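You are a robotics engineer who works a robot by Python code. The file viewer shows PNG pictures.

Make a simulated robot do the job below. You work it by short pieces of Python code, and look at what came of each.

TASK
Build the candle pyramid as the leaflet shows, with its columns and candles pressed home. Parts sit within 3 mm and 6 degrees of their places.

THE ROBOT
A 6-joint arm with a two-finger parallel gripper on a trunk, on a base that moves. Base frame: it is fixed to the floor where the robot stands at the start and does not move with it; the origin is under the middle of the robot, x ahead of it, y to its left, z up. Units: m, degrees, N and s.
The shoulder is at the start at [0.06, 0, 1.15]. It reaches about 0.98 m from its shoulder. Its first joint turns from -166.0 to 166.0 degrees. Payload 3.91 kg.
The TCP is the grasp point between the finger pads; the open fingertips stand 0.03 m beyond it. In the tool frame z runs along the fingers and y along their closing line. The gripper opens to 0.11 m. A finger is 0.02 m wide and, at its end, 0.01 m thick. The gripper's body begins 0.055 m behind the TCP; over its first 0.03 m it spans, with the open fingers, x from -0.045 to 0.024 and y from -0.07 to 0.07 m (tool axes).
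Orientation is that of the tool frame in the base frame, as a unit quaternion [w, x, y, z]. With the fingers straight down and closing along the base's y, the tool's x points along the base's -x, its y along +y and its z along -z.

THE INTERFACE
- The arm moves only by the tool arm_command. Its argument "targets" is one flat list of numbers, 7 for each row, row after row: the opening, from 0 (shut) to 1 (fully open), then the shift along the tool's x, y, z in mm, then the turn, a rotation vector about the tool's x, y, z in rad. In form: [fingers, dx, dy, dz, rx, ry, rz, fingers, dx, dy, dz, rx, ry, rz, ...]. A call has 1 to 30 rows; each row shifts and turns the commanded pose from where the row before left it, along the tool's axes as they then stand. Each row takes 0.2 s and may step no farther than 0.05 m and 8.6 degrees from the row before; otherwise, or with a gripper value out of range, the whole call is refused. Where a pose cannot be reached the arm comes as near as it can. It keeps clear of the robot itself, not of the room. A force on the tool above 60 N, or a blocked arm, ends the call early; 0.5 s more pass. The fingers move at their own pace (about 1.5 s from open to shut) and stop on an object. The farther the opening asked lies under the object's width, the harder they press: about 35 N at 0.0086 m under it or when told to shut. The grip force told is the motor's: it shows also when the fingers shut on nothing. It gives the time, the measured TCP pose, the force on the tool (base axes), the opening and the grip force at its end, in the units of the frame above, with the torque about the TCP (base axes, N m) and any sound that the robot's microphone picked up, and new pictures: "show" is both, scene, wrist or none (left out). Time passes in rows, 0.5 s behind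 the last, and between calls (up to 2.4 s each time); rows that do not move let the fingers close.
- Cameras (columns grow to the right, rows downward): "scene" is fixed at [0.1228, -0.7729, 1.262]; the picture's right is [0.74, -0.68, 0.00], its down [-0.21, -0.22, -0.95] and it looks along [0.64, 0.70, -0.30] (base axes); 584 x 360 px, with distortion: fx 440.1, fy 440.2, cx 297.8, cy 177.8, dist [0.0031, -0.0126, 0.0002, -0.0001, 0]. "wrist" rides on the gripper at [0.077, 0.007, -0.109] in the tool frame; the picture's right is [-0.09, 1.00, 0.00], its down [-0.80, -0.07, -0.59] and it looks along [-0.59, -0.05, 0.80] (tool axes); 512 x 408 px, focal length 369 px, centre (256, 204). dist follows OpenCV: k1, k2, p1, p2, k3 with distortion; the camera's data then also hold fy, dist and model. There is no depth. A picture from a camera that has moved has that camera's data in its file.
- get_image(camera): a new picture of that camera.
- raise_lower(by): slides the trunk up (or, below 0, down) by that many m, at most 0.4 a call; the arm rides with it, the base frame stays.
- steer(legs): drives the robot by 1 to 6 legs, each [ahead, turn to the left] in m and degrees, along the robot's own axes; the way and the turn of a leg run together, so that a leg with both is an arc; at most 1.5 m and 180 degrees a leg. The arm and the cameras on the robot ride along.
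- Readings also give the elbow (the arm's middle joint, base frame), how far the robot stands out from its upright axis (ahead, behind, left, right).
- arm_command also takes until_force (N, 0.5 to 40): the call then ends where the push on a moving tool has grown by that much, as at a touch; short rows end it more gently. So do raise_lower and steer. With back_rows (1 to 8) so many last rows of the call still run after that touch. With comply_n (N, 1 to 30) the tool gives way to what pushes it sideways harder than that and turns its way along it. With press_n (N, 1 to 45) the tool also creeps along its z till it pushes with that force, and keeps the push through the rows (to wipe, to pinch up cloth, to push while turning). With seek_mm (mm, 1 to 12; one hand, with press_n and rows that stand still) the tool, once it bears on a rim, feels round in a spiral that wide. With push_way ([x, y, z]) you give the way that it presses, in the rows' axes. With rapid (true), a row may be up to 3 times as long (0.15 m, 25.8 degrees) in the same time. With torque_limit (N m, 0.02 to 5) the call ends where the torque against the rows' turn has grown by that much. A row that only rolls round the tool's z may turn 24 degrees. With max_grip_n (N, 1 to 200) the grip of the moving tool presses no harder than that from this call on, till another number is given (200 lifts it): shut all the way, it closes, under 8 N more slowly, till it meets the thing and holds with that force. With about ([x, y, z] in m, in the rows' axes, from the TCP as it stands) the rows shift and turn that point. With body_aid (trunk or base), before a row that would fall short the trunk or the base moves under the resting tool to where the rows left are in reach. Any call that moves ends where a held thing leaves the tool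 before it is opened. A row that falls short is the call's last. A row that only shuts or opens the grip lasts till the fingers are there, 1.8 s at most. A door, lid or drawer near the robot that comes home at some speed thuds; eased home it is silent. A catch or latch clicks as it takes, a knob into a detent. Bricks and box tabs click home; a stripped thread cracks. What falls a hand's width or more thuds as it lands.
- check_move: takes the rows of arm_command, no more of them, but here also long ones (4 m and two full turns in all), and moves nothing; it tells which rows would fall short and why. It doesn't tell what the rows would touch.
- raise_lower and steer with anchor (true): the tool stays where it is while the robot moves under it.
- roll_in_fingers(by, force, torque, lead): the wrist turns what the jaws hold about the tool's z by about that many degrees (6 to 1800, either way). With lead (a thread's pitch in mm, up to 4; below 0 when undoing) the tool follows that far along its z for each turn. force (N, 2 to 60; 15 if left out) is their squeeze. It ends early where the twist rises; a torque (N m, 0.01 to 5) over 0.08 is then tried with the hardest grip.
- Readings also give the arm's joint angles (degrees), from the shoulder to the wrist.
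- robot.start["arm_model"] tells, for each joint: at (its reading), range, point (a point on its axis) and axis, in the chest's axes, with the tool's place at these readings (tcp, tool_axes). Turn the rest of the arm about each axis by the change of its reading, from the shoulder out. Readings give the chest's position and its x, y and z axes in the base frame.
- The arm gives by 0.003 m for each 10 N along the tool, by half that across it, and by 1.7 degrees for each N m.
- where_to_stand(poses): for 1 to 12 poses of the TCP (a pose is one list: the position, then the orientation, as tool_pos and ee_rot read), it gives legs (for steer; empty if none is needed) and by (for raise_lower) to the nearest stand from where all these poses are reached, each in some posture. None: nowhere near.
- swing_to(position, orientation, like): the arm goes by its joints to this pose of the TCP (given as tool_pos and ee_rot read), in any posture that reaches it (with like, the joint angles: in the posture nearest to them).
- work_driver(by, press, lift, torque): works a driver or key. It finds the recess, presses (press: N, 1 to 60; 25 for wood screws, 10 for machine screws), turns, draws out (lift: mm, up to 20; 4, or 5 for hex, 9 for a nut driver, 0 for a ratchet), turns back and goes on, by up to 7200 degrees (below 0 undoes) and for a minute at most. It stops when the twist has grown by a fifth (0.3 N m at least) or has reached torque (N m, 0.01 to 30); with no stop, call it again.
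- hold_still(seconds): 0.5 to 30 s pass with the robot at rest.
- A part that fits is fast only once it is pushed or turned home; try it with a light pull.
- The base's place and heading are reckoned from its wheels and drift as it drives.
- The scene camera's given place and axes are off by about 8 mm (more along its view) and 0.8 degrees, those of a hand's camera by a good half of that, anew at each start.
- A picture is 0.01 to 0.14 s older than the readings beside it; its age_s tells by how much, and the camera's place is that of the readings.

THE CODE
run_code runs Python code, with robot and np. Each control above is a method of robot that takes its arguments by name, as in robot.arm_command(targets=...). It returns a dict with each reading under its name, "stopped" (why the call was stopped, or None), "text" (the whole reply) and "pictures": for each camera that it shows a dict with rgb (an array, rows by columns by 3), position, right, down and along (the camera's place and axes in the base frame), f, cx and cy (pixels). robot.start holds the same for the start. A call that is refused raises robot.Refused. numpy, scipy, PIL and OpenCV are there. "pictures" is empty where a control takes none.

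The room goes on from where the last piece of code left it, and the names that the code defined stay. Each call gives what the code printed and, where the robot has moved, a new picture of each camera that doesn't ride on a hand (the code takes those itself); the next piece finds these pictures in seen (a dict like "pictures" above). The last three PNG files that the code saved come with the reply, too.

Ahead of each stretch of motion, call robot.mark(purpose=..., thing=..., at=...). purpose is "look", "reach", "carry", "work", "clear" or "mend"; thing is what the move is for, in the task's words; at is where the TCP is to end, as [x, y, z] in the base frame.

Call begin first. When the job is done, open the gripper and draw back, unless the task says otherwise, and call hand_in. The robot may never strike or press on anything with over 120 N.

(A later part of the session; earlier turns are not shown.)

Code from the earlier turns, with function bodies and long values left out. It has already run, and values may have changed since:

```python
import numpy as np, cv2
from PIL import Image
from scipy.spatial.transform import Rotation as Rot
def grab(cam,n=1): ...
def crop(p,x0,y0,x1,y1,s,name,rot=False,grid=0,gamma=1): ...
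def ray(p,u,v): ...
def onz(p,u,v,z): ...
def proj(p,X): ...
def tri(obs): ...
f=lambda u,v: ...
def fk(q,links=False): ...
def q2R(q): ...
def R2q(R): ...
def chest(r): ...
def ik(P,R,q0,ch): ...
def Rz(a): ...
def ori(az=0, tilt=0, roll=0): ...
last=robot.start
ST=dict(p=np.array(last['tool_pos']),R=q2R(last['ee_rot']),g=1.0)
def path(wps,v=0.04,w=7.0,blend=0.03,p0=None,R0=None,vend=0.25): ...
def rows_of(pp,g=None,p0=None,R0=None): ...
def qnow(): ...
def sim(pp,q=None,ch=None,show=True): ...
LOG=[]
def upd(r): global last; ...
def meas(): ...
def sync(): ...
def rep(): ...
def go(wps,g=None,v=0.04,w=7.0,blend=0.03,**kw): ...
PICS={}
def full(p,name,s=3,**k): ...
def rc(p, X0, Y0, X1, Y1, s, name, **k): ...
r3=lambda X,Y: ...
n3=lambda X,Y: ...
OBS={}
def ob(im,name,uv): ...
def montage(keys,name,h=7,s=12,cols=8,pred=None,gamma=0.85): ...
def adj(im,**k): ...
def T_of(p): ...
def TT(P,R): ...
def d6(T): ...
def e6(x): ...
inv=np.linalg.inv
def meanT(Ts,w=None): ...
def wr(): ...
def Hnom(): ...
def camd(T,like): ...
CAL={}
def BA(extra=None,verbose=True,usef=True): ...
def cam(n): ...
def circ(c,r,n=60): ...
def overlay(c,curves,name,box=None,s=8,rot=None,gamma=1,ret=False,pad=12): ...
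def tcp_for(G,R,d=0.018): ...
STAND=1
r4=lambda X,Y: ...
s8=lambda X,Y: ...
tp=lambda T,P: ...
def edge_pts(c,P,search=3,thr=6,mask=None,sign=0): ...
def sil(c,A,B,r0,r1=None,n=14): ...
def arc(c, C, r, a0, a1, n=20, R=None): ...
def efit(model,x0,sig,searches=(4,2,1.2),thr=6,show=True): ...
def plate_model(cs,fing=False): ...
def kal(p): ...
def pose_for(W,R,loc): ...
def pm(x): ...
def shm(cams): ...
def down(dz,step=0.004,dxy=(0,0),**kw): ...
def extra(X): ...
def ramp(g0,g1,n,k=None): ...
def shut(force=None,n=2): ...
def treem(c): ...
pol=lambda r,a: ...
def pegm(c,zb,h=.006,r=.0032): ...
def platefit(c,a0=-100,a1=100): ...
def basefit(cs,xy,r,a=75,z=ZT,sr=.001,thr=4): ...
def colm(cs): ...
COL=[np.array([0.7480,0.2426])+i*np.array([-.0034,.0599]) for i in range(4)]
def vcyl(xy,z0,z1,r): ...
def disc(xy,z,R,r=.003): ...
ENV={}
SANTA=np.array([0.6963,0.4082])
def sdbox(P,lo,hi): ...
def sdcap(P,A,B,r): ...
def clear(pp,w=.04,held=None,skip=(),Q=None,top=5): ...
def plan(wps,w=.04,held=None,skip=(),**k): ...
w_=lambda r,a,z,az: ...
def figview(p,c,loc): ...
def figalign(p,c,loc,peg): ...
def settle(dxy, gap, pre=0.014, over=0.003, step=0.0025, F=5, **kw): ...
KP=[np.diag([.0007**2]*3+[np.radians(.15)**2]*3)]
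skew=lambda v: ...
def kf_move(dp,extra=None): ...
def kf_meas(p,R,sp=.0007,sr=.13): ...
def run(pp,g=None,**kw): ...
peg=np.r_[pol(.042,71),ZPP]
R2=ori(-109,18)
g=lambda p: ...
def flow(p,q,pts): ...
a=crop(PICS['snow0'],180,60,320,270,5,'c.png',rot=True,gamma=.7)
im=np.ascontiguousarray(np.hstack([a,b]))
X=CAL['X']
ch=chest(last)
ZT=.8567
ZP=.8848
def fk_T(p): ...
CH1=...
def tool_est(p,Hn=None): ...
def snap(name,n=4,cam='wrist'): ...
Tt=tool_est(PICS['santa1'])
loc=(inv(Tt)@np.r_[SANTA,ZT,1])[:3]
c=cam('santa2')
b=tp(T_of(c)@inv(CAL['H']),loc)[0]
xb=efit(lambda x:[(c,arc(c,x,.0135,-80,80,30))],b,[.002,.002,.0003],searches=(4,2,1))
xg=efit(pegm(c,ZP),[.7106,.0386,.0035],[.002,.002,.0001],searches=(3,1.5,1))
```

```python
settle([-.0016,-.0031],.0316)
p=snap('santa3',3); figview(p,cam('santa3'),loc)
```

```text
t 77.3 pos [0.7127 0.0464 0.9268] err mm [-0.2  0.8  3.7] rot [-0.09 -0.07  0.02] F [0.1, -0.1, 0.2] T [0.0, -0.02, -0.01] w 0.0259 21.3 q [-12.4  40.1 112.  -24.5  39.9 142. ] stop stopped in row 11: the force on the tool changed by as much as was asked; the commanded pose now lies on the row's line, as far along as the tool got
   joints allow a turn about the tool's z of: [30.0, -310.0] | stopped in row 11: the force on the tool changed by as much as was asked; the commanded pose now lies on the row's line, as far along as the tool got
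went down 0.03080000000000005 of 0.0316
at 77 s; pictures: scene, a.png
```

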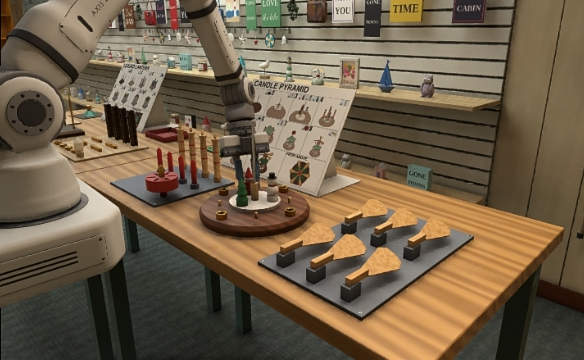

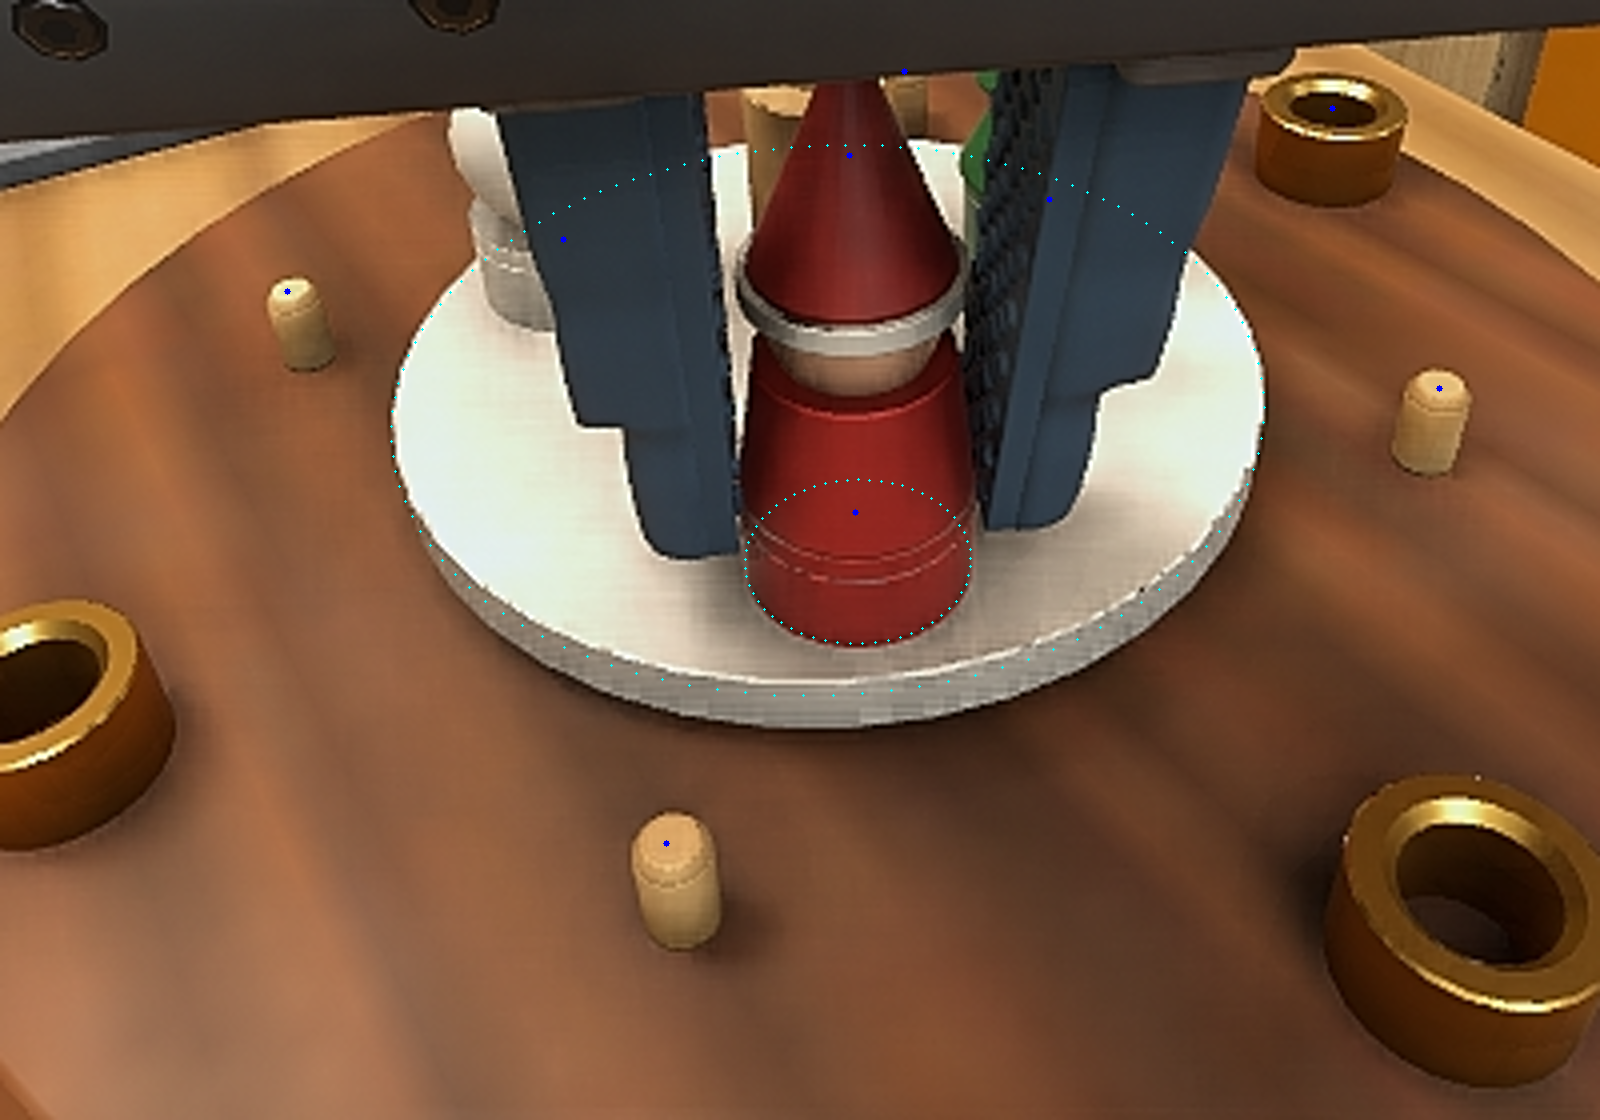

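```python
ZP=.8858; ENV['santa']=vcyl(pol(.042,71),ZP,ZP+.066,.012)
P0=ST['p'].copy(); R0=ST['R'].copy()
Rc=ori(3.3,0); ZCG=ZT+.137-.028; Pg=np.r_[COL[0],ZCG]
wps=[(P0-.085*R0[:,2],R0),([.735,.15,1.05],ori(-60,10)),(Pg+[0,-.005,.085],Rc),(Pg,Rc)]
def release(wps,g,thing,nxt,at,nrel=2,k=3,**kw):
    P0=ST['p'].copy(); R0=ST['R'].copy()
    pp=plan(wps,w=g*.11,**kw)
    robot.mark(purpose='clear',thing=thing,at=np.array(wps[0][0]).tolist())
    run([(P0,R0)]*nrel+pp[:k],g)
    robot.mark(purpose='reach',thing=nxt,at=list(map(float,at)))
    return pp[k:]
pp=plan(wps,blend=.025)
```

```text
n 23 maxerr 0.0000 max step [1. 3. 1. 2. 4. 7.] 
 min [-26.  27.  99. -24.  40.  22.] max [-12.  40. 112.  -0.  50. 142.] end [-26.  40. 100.  -0.  40.  23.] min|q5| 40
clearance mm: [('tip', 'col0', np.float64(6.4), 20), ('finger', 'col0', np.float64(7.5), 21), ('finger', 'santa', np.float64(7.9), 0), ('tip', 'santa', np.float64(7.9), 1), ('bulge', 'shaft', np.float64(23.2), 0)]
at 77 s; pictures: none, as the robot has not moved
```

```python
def letgo(P1,g,thing,nrel=2,v=.035,skip=()):
    P0=ST['p'].copy(); R0=ST['R'].copy()
    robot.mark(purpose='clear',thing=thing,at=list(map(float,P1)))
    return run([(P0,R0)]*nrel+path([(P1,R0)],v=v,vend=.7),g)
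letgo(wps[0][0],.37,'red figure')
robot.mark(purpose='reach',thing='column',at=Pg.tolist())
run(plan(wps[1:],blend=.025),.37)
p=snap('c0a',4); c=cam('c0a')
overlay(c,[circ([*COL[0],ZT],.011),circ([*COL[0],ZT+.127],.011),np.r_[COL[0],ZT+.137]],'a.png',box=(150,20,370,280),s=5,gamma=.8)
```

```text
t 79.4 pos [0.7201 0.0698 1.007 ] err mm [-0.9 -1.6 -1. ] rot [-0.08  0.01  0.03] F [0.1, -0.4, 0.6] T [0.01, 0.02, -0.01] w 0.0409 0.2 q [-14.8  32.4 108.9 -19.6  50.5 138. ] stop None
   joints allow a turn about the tool's z of: [30.0, -310.0]
n 21 maxerr 0.0000 max step [1. 3. 1. 2. 4. 7.] 
 min [-26.  27.  99. -20.  40.  22.] max [-15.  40. 110.  -0.  50. 138.] end [-26.  40. 100.  -0.  40.  23.] min|q5| 40
clearance mm: [('tip', 'col0', np.float64(6.4), 18), ('finger', 'col0', np.float64(7.5), 19), ('body', 'col0', np.float64(26.7), 20), ('bulge', 'col0', np.float64(32.6), 20), ('tip', 'santa', np.float64(39.7), 0)]
t 84.0 pos [0.7488 0.2439 0.9656] err mm [ 0.8  1.3 -0.1] rot [ 0.11  0.   -0.21] F [-0.2, -0.6, -0.6] T [-0.02, 0.0, -0.03] w 0.0409 0.0 q [-25.9  40.2  99.9   0.1  39.7  22.8] stop None
   joints allow a turn about the tool's z of: [150.0, -190.0]
at 84 s; pictures: scene, a.png
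```

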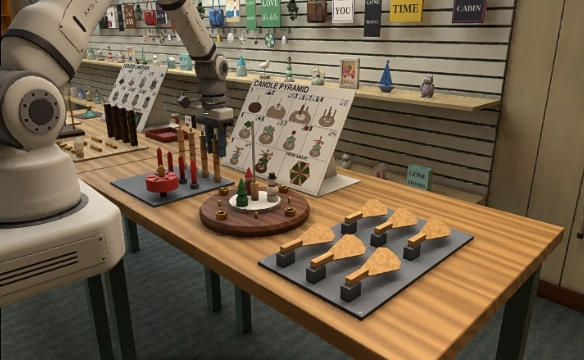

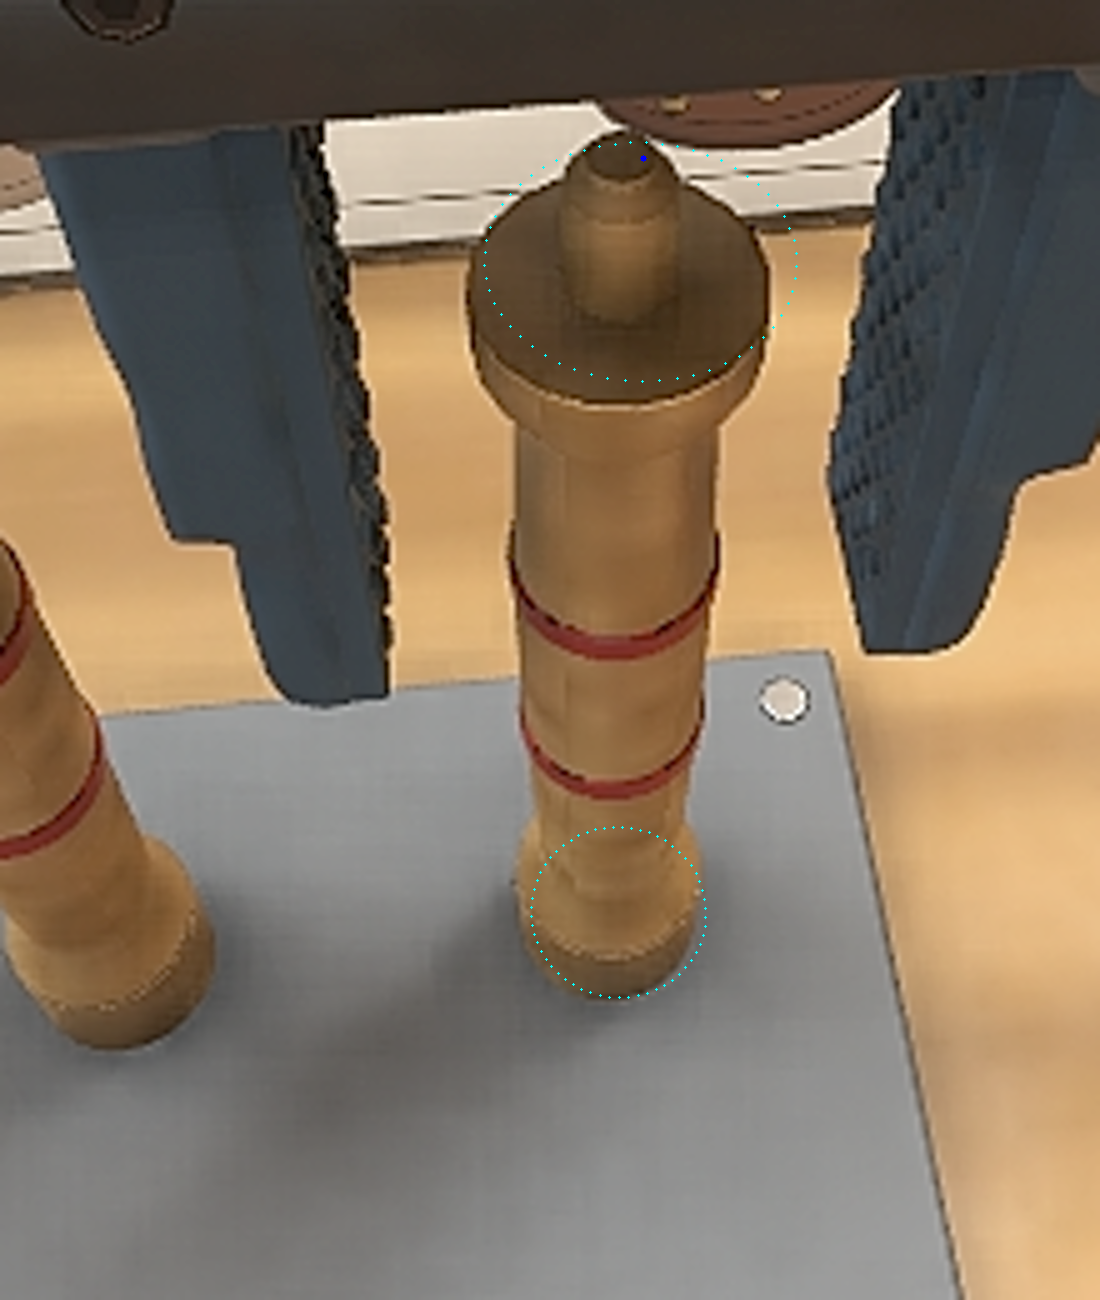

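```python
def colmodel(c,shape=None,top=1):
    def m(x):
        s=x[5:] if shape is None else shape
        R=Rot.from_rotvec([x[3],x[4],0]).as_matrix(); C=x[:3]; up=R[:,2]
        return [(c,arc(c,C,s[0],-70,70,24,R)),(c,arc(c,C+up*s[1],s[2],-150*top,150*top,50,R)),(c,arc(c,C+up*s[3],s[4],-65,65,16,R),None,0),(c,arc(c,C+up*s[5],s[6],-65,65,16,R))]
    return m
m=colmodel(c)
xc=efit(lambda x:m(x)[:2],[COL[0][0],COL[0][1]+.001,ZT,0,0,.011,.125,.0108,.08,.0094,.052,.0094],[.001,.001,1e-5,1e-5,1e-5,.0005,.003,.0005,1e-5,1e-5,1e-5,1e-5],searches=(4,2,1),thr=3)
CS=xc[5:].copy(); print((inv(tool_est(p))@np.r_[xc[:3],1])[:3])
overlay(c,[k[1] for k in m(xc)],'b.png',s=7,gamma=.8)
dy=(inv(tool_est(p))@np.r_[xc[:3],1])[1]
P=ST['p']+dy*ST['R'][:,1]
run([(P,ST['R'])]*3,[.28,0,0],max_grip_n=200)
p=snap('c0b',4); c=cam('c0b')
def colfit(p,c,x0,top=.5,sz=.0003):
    m=colmodel(c,CS,top); x=efit(lambda x:m(x)[:2],x0,[.002,.002,sz,.03,.03],searches=(4,2,1),thr=3)
    Tt=T_of(c)@inv(CAL['H']); l=(inv(Tt)@np.r_[x[:3],1])[:3]; u=Tt[:3,:3].T@Rot.from_rotvec([x[3],x[4],0]).as_matrix()[:,2]
    print('foot in hand',l,'lean deg',np.degrees(u[:2]).round(2)); return x,l,u,[k[1] for k in m(x)[:2]]
x,loc,upl,cur=colfit(p,c,xc[:5]); overlay(c,cur,'a.png',s=7,gamma=.8,pad=25)
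```

```text
fit [ 0.7476  0.2441  0.8567 -0.      0.      0.0109  0.1248  0.0109  0.08    0.0094  0.052   0.0094] sd [0.0002 0.     0.     0.     0.     0.0002 0.0003 0.     0.     0.     0.     0.    ] n 71 med px 0.12
[0.0015 0.0004 0.1096]
t 85.2 pos [0.7492 0.244  0.9655] err mm [ 0.7  0.5 -0.6] rot [ 0.06  0.05 -0.13] F [0.2, -1.2, 0.6] T [-0.04, 0.0, 0.02] w 0.0205 34.5 q [-25.9  40.3  99.8   0.1  39.8  22.8] stop None
   mean force: [-0.32, 0.17, 0.68] | joints allow a turn about the tool's z of: [150.0, -190.0]
fit [0.7473 0.244  0.8568 0.0026 0.0018] sd [0.0001 0.0001 0.0003 0.0008 0.0012] n 67 med px 0.10
foot in hand [0.002  0.0002 0.1092] lean deg [-0.17 -0.05]
at 85 s; pictures: scene, b.png, a.png
```

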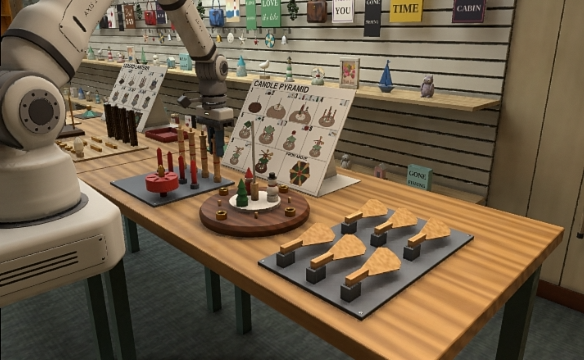

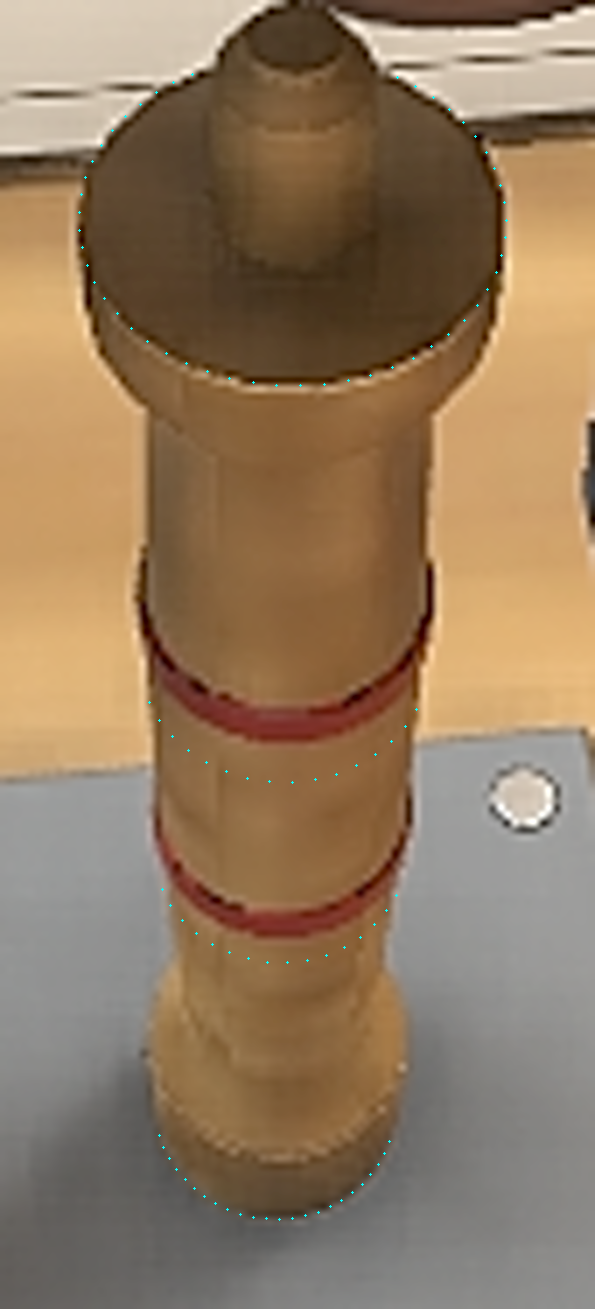

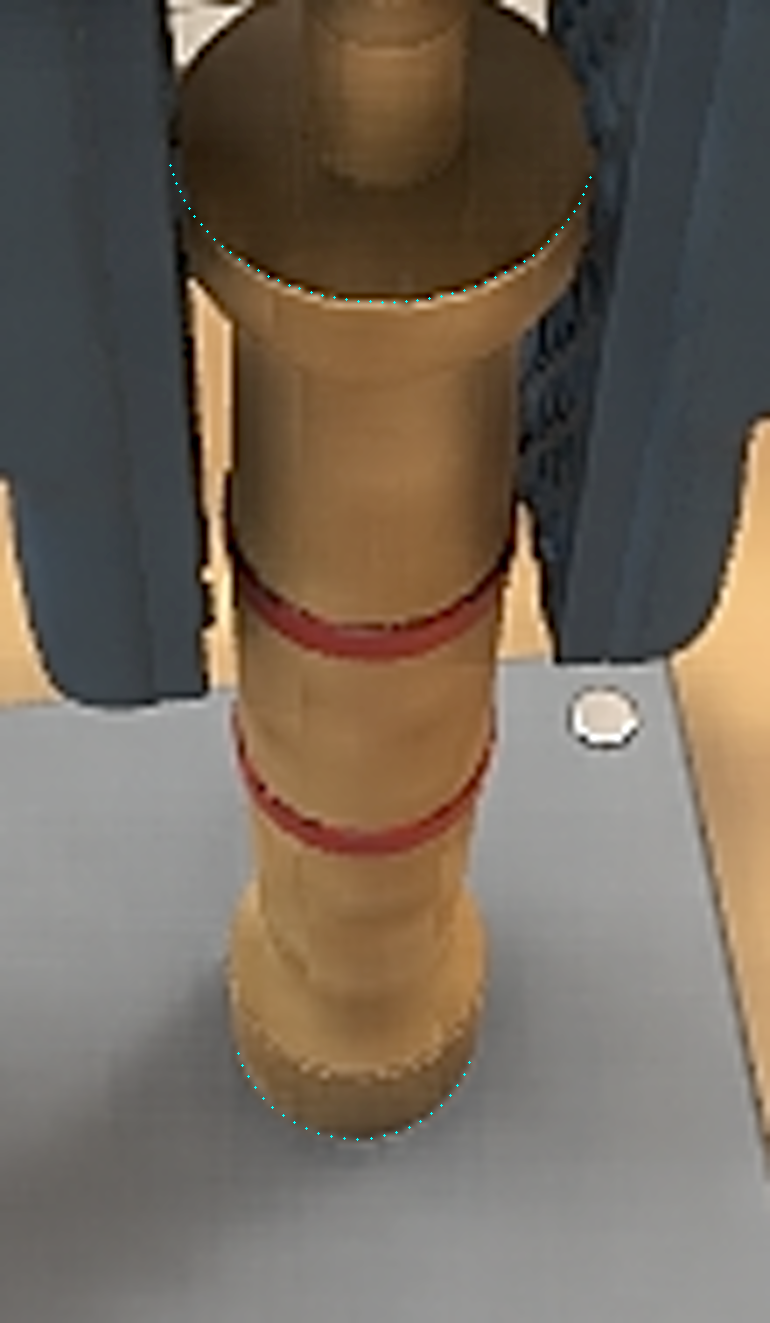

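```python
ZB=.8763
def carrycol(name,pegname,az,vias,lift=.06,gap=.045):
    global R2,peg
    peg=X[pegname].copy(); R2=ori(az,0); hov=pose_for([*peg[:2],ZB+gap],R2,loc)
    P=ST['p'].copy(); held=[(loc+upl*.011,loc+upl*.125,.011)]
    wps=[(P+[0,0,lift],ST['R'])]+[(pose_for(v[:3],ori(v[3],0),loc),ori(v[3],0)) for v in vias]+[(hov+[0,0,.02],R2),(hov,R2)]
    return plan(wps,w=.021,held=held,skip=(name,),blend=.02,v=.035)
pp=carrycol('col0','pCD',35,[(.765,.12,.94,10),(.772,0,.945,28)])
```

```text
n 13 maxerr 0.0000 max step [4. 3. 1. 0. 3. 9.] 
 min [-26.  29.  99.  -0.  40. -40.] max [  5.  40. 106.   0.  47.  23.] end [  5.  30. 106.  -0.  44. -40.] min|q5| 40
clearance mm: [('held0', 'snow', np.float64(18.7), 11), ('body', 'shaft', np.float64(19.2), 12), ('finger', 'col1', np.float64(19.6), 0), ('tip', 'col1', np.float64(26.5), 0), ('held0', 'col1', np.float64(36.7), 0)]
at 85 s; pictures: none, as the robot has not moved
```

```python
def colalign(name,pegname):
    global loc,upl
    p=snap(name,4); c=cam(name); Tt=tool_est(p)
    u=Tt[:3,:3]@upl; x,l,u,cur=colfit(p,c,np.r_[tp(Tt,loc)[0],-u[1],u[0]],sz=.0002)
    pg=X[pegname]
    def m(y):
        C=np.array([y[0],y[1],ZB]); return [(c,arc(c,C,y[2],-70,70,10))]+[(c,s) for s in sil(c,C+[0,0,.001],C+[0,0,.008],y[2],n=6)]+[(c,arc(c,C+[0,0,.012],y[3],110,250,10))]
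    y=efit(m,[*pg[:2],.004,.0028],[.002,.002,.0002,.0003],searches=(3,1.5,1),thr=4)
    d=y[:2]-x[:2]; print('dxy mm',d*1000,'vs map',(pg[:2]-x[:2])*1000,'gap',x[2]-ZB,'lean',np.degrees(x[3:5]))
    overlay(c,cur+[k[1] for k in m(y)]+[X[k] for k in('pAB','pBC','pCD','pDA','cupA','cupB','cupC','cupD')],'a.png',box=(90,20,420,270),s=5,gamma=.8)
    loc,upl=l,u
    return d,x[2]-ZB
robot.mark(purpose='carry',thing='column',at=pose_for([*peg[:2],ZB],R2,loc).tolist())
run(pp,0); del ENV['col0']
dxy,gap=colalign('c0c','pCD')
```

```text
t 88.3 pos [ 0.7667 -0.0439  1.0309] err mm [0.9 1.  0.4] rot [ 0.36 -0.01 -0.09] F [-0.7, 0.2, 0.0] T [-0.01, 0.04, 0.02] w 0.0205 34.6 q [  5.1  30.3 105.8   0.4  44.  -40.3] stop None
   joints allow a turn about the tool's z of: [210.0, -130.0]
fit [ 0.7648 -0.0444  0.9218  0.0039  0.003 ] sd [0.0001 0.0001 0.0002 0.0009 0.0009] n 70 med px 0.13
foot in hand [0.0018 0.0001 0.1092] lean deg [-0.12  0.01]
fit [ 0.7638 -0.046   0.0036  0.0024] sd [0.0002 0.0001 0.0001 0.0002] n 26 med px 0.23
dxy mm [-0.9946 -1.5465] vs map [-0.7028 -1.4526] gap 0.04549834972133937 lean [0.2248 0.1716]
at 88 s; pictures: scene, a.png
```

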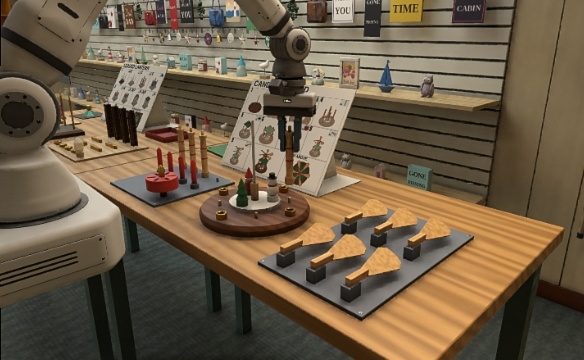

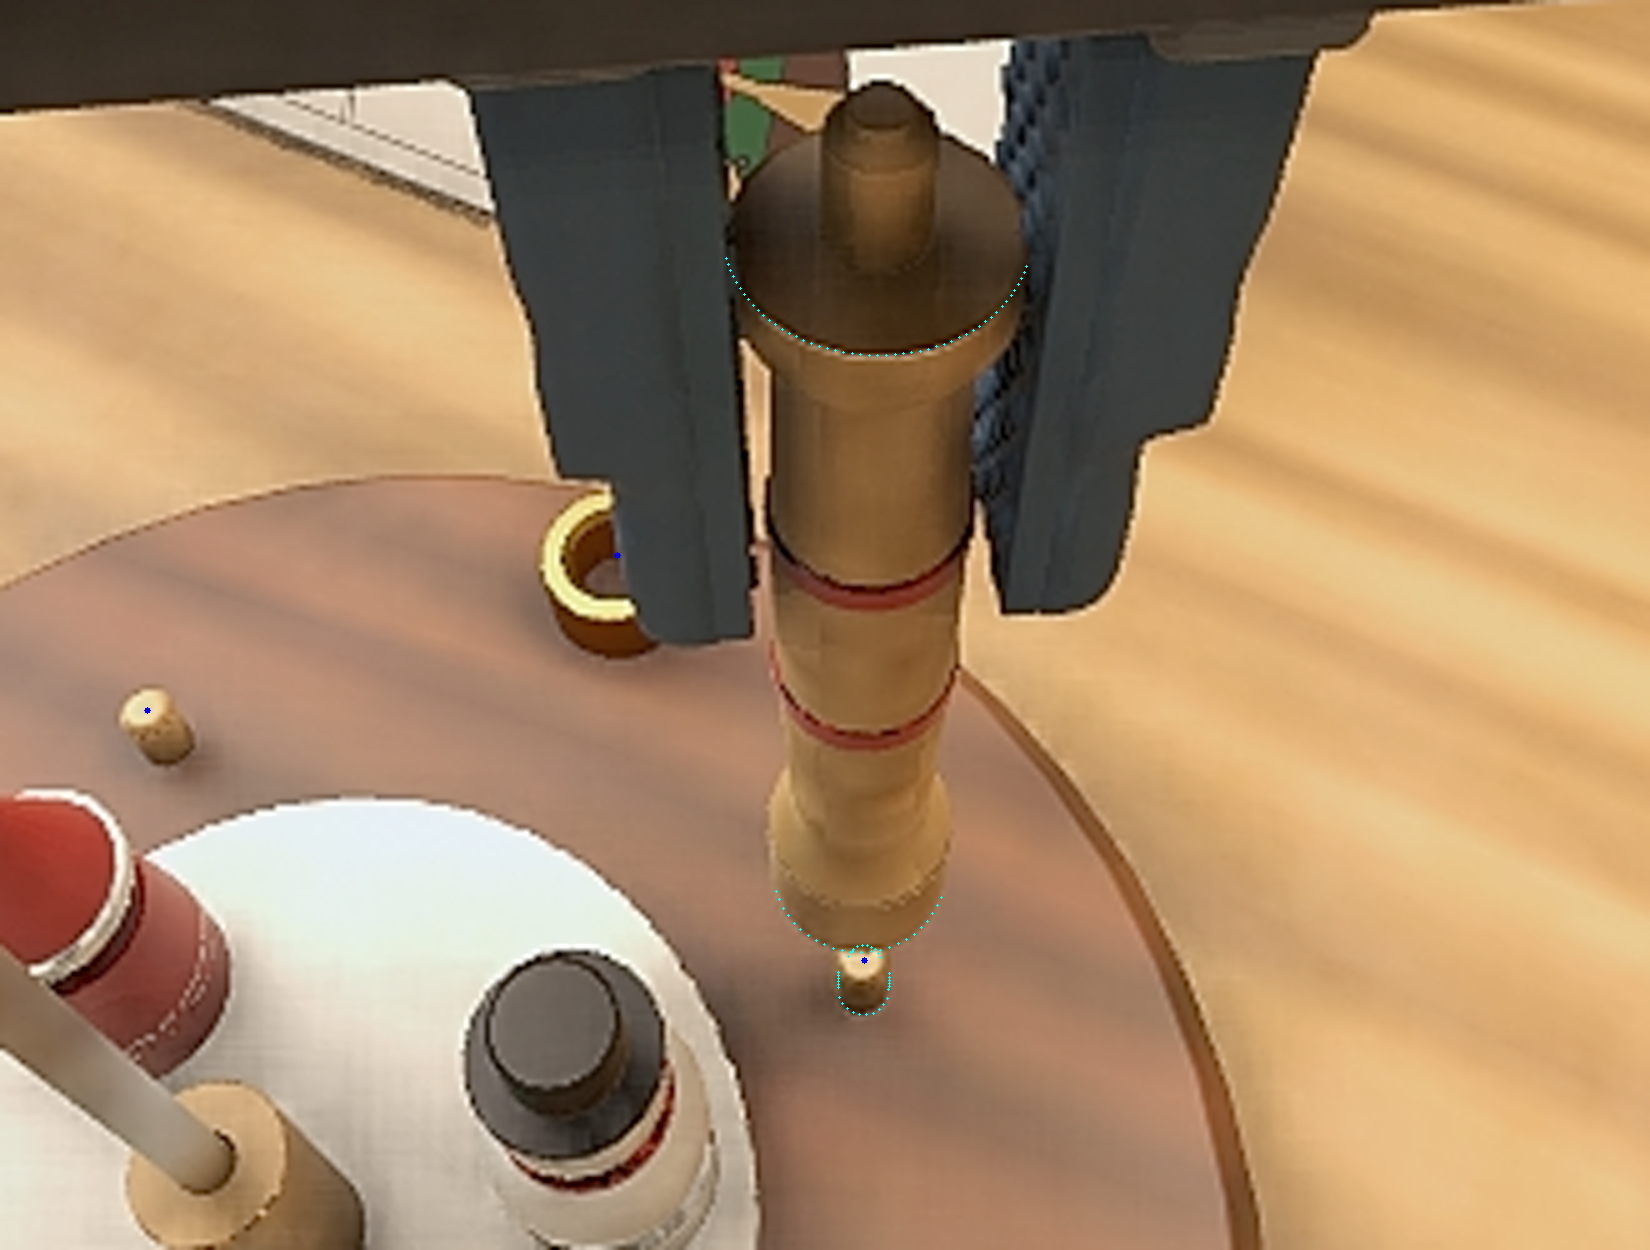

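```python
zh=tool_est(PICS['c0c'])[2,3]
settle(dxy,gap,pre=.016,over=.003,F=6)
p=snap('c0d',3); print('foot above base',tp(tool_est(p),loc)[0]-[*peg[:2],ZB])
```

```text
t 91.9 pos [ 0.765  -0.0449  0.9842] err mm [-0.2  1.1  2. ] rot [ 0.16 -0.07 -0.07] F [0.8, 3.2, 0.8] T [-0.02, 0.02, -0.03] w 0.0205 35.1 q [  5.2  34.7 107.2   0.2  38.1 -40.2] stop stopped in row 14: the force on the tool changed by as much as was asked; the commanded pose now lies on the row's line, as far along as the tool got
   joints allow a turn about the tool's z of: [210.0, -130.0] | heard: snap | stopped in row 14: the force on the tool changed by as much as was asked; the commanded pose now lies on the row's line, as far along as the tool got
went down 0.046699999999999964 of 0.04549834972133937
foot above base [-0.      0.0003 -0.0011]
at 92 s; pictures: scene
```

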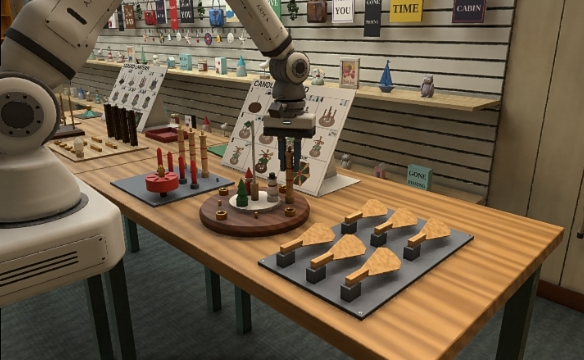

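```python
def press_pull(thing,dp=.0045,du=.0016,side=(0,0)):
    robot.mark(purpose='work',thing=thing,at=(ST['p']-[0,0,dp]).tolist())
    P=ST['p'].copy()+[side[0],side[1],0];R=ST['R'].copy();K=KP[0].copy()
    def raw(pp):
        rows=rows_of(pp); r=robot.arm_command(targets=[x for a in rows for x in a]); upd(r); ST['p']=pp[-1][0].copy(); rep(); return r
    raw([(P-[0,0,dp*.5],R),(P-[0,0,dp],R),(P-[0,0,dp],R),(P-[0,0,dp],R)])
    raw([(P-[0,0,dp*.3],R),(P+[0,0,du],R),(P+[0,0,du],R),(P+[0,0,du],R)])
press_pull('column',side=(0,.0004))
```

```text
t 92.7 pos [ 0.7649 -0.0448  0.9842] err mm [-0.5  0.1  4.3] rot [-0.12 -0.01  0.06] F [2.4, 0.4, 9.9] T [0.01, 0.13, -0.03] w 0.0205 34.8 q [  5.2  34.7 107.2   0.1  38.  -40.1] stop None
   mean force: [2.6, 0.92, 10.16] | joints allow a turn about the tool's z of: [210.0, -130.0]
t 93.6 pos [ 0.7649 -0.0448  0.9842] err mm [-0.5  0.1 -1.8] rot [-0.12 -0.01  0.06] F [3.4, 1.7, -1.0] T [-0.06, -0.04, -0.04] w 0.0205 35.1 q [  5.2  34.6 107.4   0.1  38.  -40.1] stop None
   mean force: [3.36, 0.4, -1.45] | joints allow a turn about the tool's z of: [210.0, -130.0]
at 94 s; pictures: scene
```

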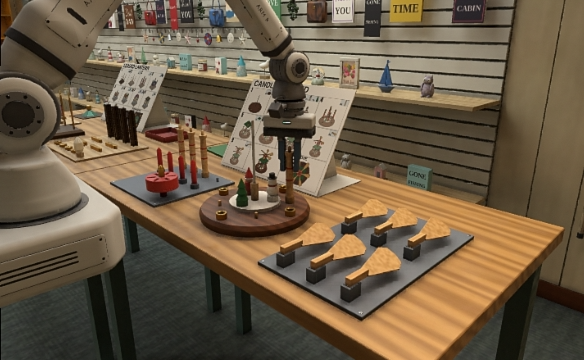

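```python
def raw(pp,g=None,**kw):
    rows=rows_of(pp,g); r=robot.arm_command(targets=[x for a in rows for x in a],**kw); upd(r); ST['p']=np.array(pp[-1][0]).copy(); ST['g']=rows[-1][0]; rep(); return r
P=ST['p']+[.0004,0,.0012]; raw([(P,ST['R'])]*3)
```

```text
t 94.3 pos [ 0.7648 -0.0449  0.9842] err mm [-1. -0. -3.] rot [-0.12 -0.01  0.06] F [3.2, 0.2, -4.3] T [-0.03, 0.0, -0.04] w 0.0205 35.3 q [  5.2  34.5 107.4   0.   38.  -40.1] stop None
   mean force: [3.21, 0.54, -3.91] | joints allow a turn about the tool's z of: [210.0, -130.0]
at 94 s; pictures: scene
```

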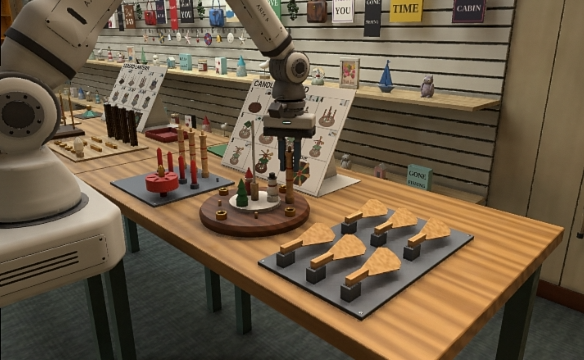

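```python
def colenv(xy,z): return np.vstack([vcyl(xy,z,z+.131,.011),[[*xy,z+.133,.004]]])
ENV['pcolCD']=colenv(X['pCD'][:2],ZB)
def fetchcol(i,vias):
    global loc,upl
    KP[0]=KP[0]+np.diag([.001**2]*3+[0]*3)
    letgo(ST['p']+[0,0,.075],.37,'column')
    xy=COL[i]+[-.0002,.0008]; Pg=np.r_[xy,ZCG]
    pp=plan([(np.array(v[:3]),ori(v[3],0)) for v in vias]+[(Pg+[0,0,.08],Rc),(Pg,Rc)],blend=.025)
    robot.mark(purpose='reach',thing='column',at=Pg.tolist())
    run(pp,.37)
    p=snap('c%da'%i,4); c=cam('c%da'%i); x,l,u,cur=colfit(p,c,np.r_[xy,ZT,0,0],top=1)
    overlay(c,cur,'b.png',s=5,gamma=.8,pad=35)
    assert np.linalg.norm(l[:2])<.005 and np.linalg.norm(u[:2])<.03
    P=ST['p']+l[1]*ST['R'][:,1]+(l[0] if abs(l[0])>.002 else 0)*ST['R'][:,0]
    run([(P,ST['R'])]*3,[.28,0,0])
    p=snap('c%db'%i,4); c=cam('c%db'%i); x,loc,upl,cur=colfit(p,c,x)
fetchcol(1,[(.772,.06,1.065,20)])
pp=carrycol('col1','pBC',3.3,[(.746,.18,.935,3.3)])
```

```text
t 96.9 pos [ 0.7655 -0.046   1.0609] err mm [-0.3 -1.1 -1.3] rot [-0.15  0.09 -0.04] F [0.4, -0.3, -0.2] T [0.02, 0.06, 0.02] w 0.0408 0.0 q [  5.3  27.4 104.8   0.   47.8 -40.2] stop None
   joints allow a turn about the tool's z of: [210.0, -130.0]
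n 13 maxerr 0.0000 max step [ 4.  3.  3.  0.  4. 10.] 
 min [-31.  27.  93.  -0.  43. -40.] max [  5.  43. 105.   0.  50.  28.] end [-31.  43.  94.  -0.  43.  28.] min|q5| 43
clearance mm: [('tip', 'col1', np.float64(8.2), 10), ('finger', 'col1', np.float64(8.2), 11), ('tip', 'pcolCD', np.float64(19.7), 1), ('body', 'col1', np.float64(26.7), 12), ('bulge', 'col1', np.float64(32.6), 12)]
t 99.8 pos [0.7424 0.3045 0.9662] err mm [-2.   1.2  0.5] rot [ 0.01 -0.23  0.14] F [-0.2, 0.1, 0.3] T [0.0, -0.02, -0.01] w 0.0408 0.1 q [-31.7  42.7  94.7  -0.3  42.4  28.6] stop None
   joints allow a turn about the tool's z of: [140.0, -200.0]
fit [ 0.744   0.3041  0.8569 -0.0007 -0.0005] sd [0.0001 0.0001 0.0002 0.0008 0.001 ] n 68 med px 0.09
foot in hand [-0.0013 -0.      0.1092] lean deg [-0.18 -0.03]
t 101.0 pos [0.742  0.304  0.9664] err mm [-0.8  0.1  0.4] rot [ 0.03 -0.14  0.09] F [0.0, 0.3, 0.6] T [0.02, 0.0, 0.0] w 0.0205 34.3 q [-31.7  42.6  94.9  -0.2  42.4  28.5] stop None
   mean force: [0.34, -0.24, 0.26] | joints allow a turn about the tool's z of: [140.0, -200.0]
fit [ 0.7436  0.3038  0.8572 -0.0022 -0.0035] sd [0.0002 0.0001 0.0004 0.0008 0.0015] n 67 med px 0.13
foot in hand [-0.0013  0.      0.1091] lean deg [0.03 0.11]
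n 11 maxerr 0.0000 max step [4. 3. 3. 0. 3. 4.] 
 min [-32.  27.  94.  -0.  42.   4.] max [ -8.  43. 110.  -0.  48.  28.] end [ -8.  28. 110.  -0.  42.   4.] min|q5| 42
clearance mm: [('finger', 'col2', np.float64(19.0), 0), ('held0', 'santa', np.float64(19.9), 10), ('tip', 'col2', np.float64(26.0), 0), ('body', 'shaft', np.float64(26.5), 10), ('held0', 'col2', np.float64(36.3), 0)]
at 101 s; pictures: scene, b.png
```

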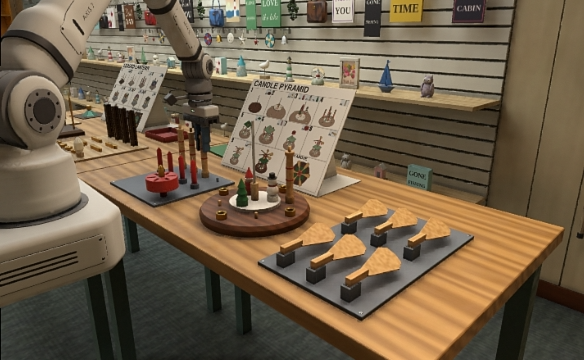

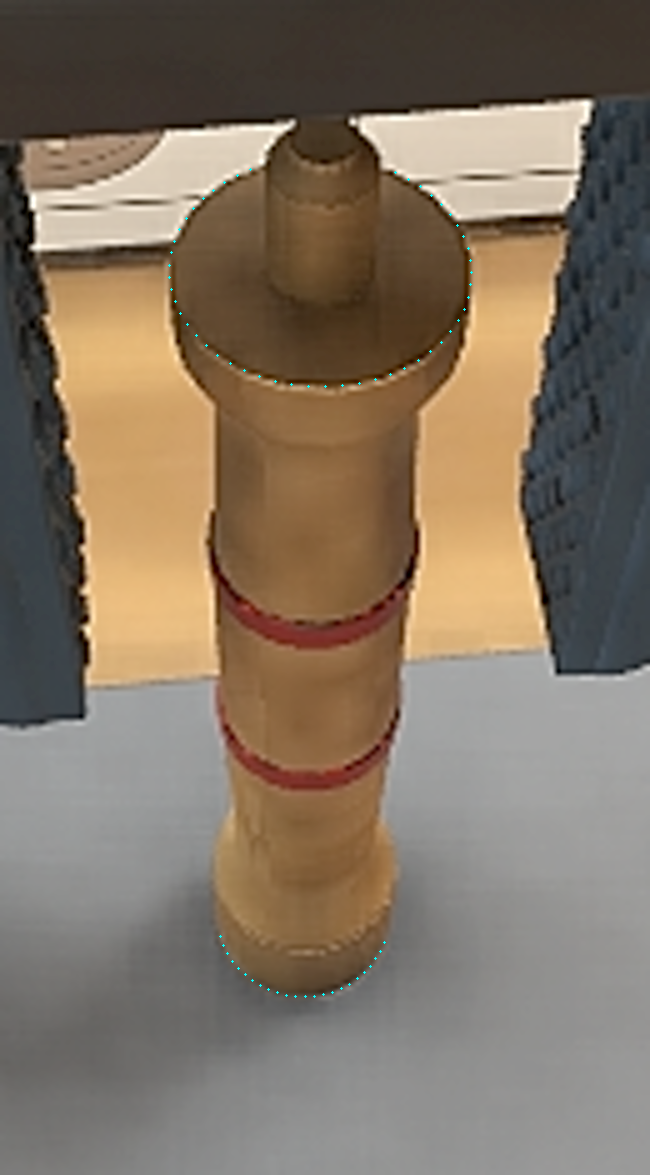

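```python
robot.mark(purpose='carry',thing='column',at=pose_for([*peg[:2],ZB],R2,loc).tolist())
run(pp,0); del ENV['col1']
dxy,gap=colalign('c1c','pBC')
```

```text
t 103.7 pos [0.7438 0.0666 1.0314] err mm [ 1.1 -1.1  1. ] rot [ 0.01 -0.23  0.14] F [0.0, -0.2, 0.0] T [-0.02, -0.02, -0.02] w 0.0205 35.5 q [ -7.6  27.9 110.   -0.2  41.9   4.5] stop None
   joints allow a turn about the tool's z of: [160.0, -170.0]
fit [ 0.7457  0.0666  0.9226 -0.0022 -0.0028] sd [0.0001 0.0001 0.0002 0.0008 0.0009] n 67 med px 0.13
foot in hand [-0.0011  0.0001  0.109 ] lean deg [-0.06  0.04]
fit [0.7442 0.0679 0.0037 0.0027] sd [0.0002 0.0001 0.0001 0.0002] n 27 med px 0.10
dxy mm [-1.525   1.2823] vs map [-1.7514  1.2036] gap 0.046281460478094116 lean [-0.1234 -0.1602]
at 104 s; pictures: scene, a.png
```

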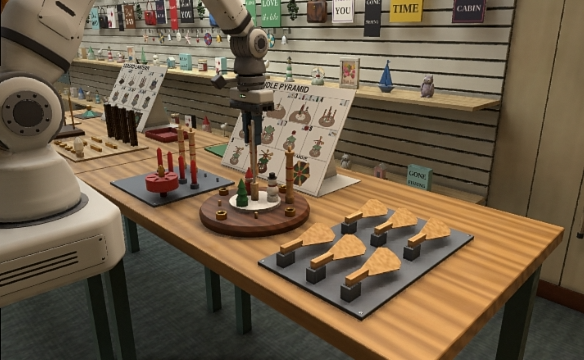

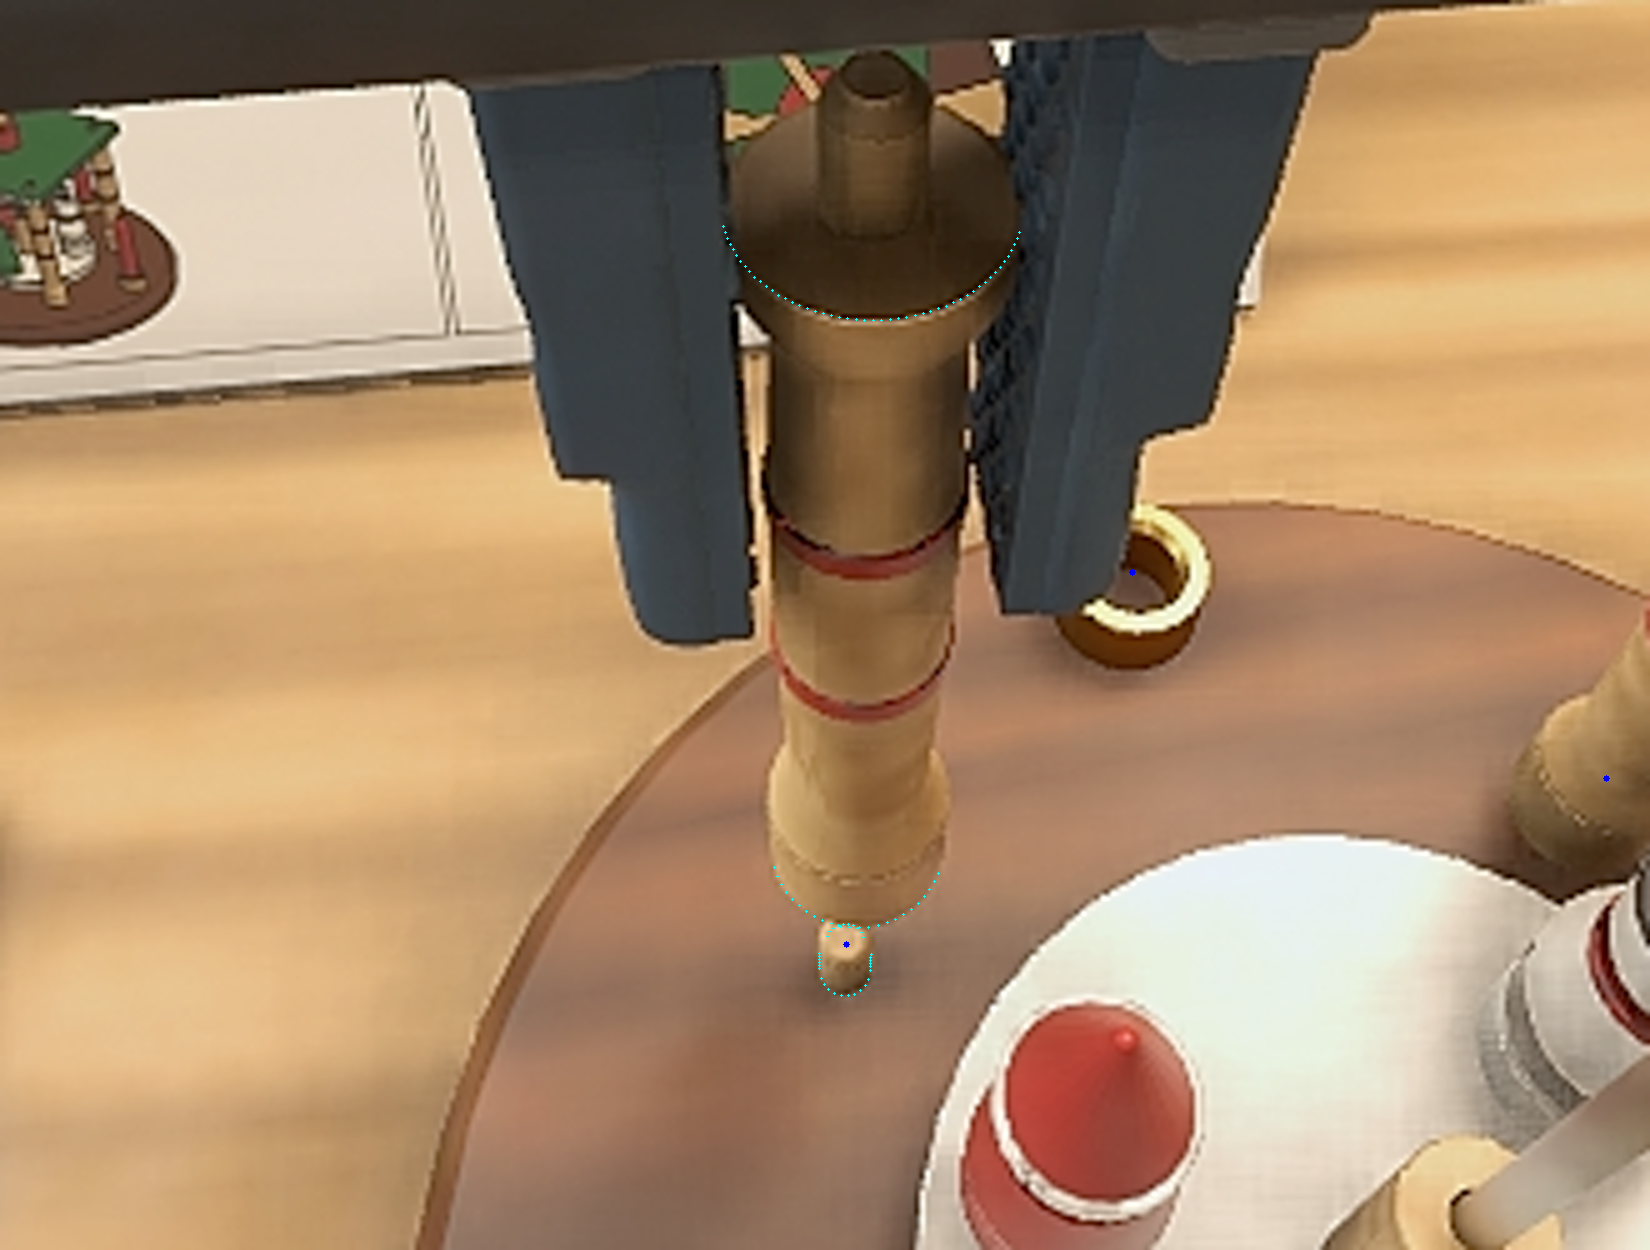

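```python
def pull(thing,du=.003):
    robot.mark(purpose='work',thing=thing,at=(ST['p']+[0,0,du]).tolist())
    z0=meas()[0][2]; P=ST['p']+[0,0,du]; raw([(P-[0,0,du/2],ST['R'])]+[(P,ST['R'])]*3); print('rose mm',(meas()[0][2]-z0)*1000)
def seatcol(name,dxy,gap):
    robot.mark(purpose='work',thing='column',at=(ST['p']+[dxy[0],dxy[1],-gap]).tolist())
    r=settle(dxy,gap,pre=.016,over=.008,F=12)
    p=snap(name,2); h=tp(tool_est(p),loc)[0]-[*peg[:2],ZB]; print('foot above base',h)
    if h[2]<.0015: pull('column')
seatcol('c1d',dxy,gap)
```

```text
t 107.7 pos [0.7425 0.0681 0.9862] err mm [ 0.5 -0.3  9.4] rot [-0.08 -0.05 -0.13] F [-0.8, -0.1, 1.6] T [-0.02, 0.0, -0.05] w 0.0205 35.2 q [ -7.8  32.6 111.3  -0.2  35.9   4.6] stop stopped in row 17: the force on the tool changed by as much as was asked; the commanded pose now lies on the row's line, as far along as the tool got
   joints allow a turn about the tool's z of: [160.0, -170.0] | heard: snap | stopped in row 17: the force on the tool changed by as much as was asked; the commanded pose now lies on the row's line, as far along as the tool got
went down 0.04520000000000013 of 0.046281460478094116
foot above base [ 0.0005 -0.0001 -0.0001]
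t 108.5 pos [0.742  0.0685 0.9863] err mm [-0.6  0.6 -2.1] rot [-0.05 -0.   -0.02] F [0.7, -0.5, -7.2] T [-0.02, -0.05, 0.01] w 0.0205 34.7 q [ -7.9  32.5 111.4  -0.2  35.9   4.7] stop None
   mean force: [0.86, -1.04, -7.22] | joints allow a turn about the tool's z of: [160.0, -170.0]
rose mm 0.09999999999998899
at 109 s; pictures: scene
```

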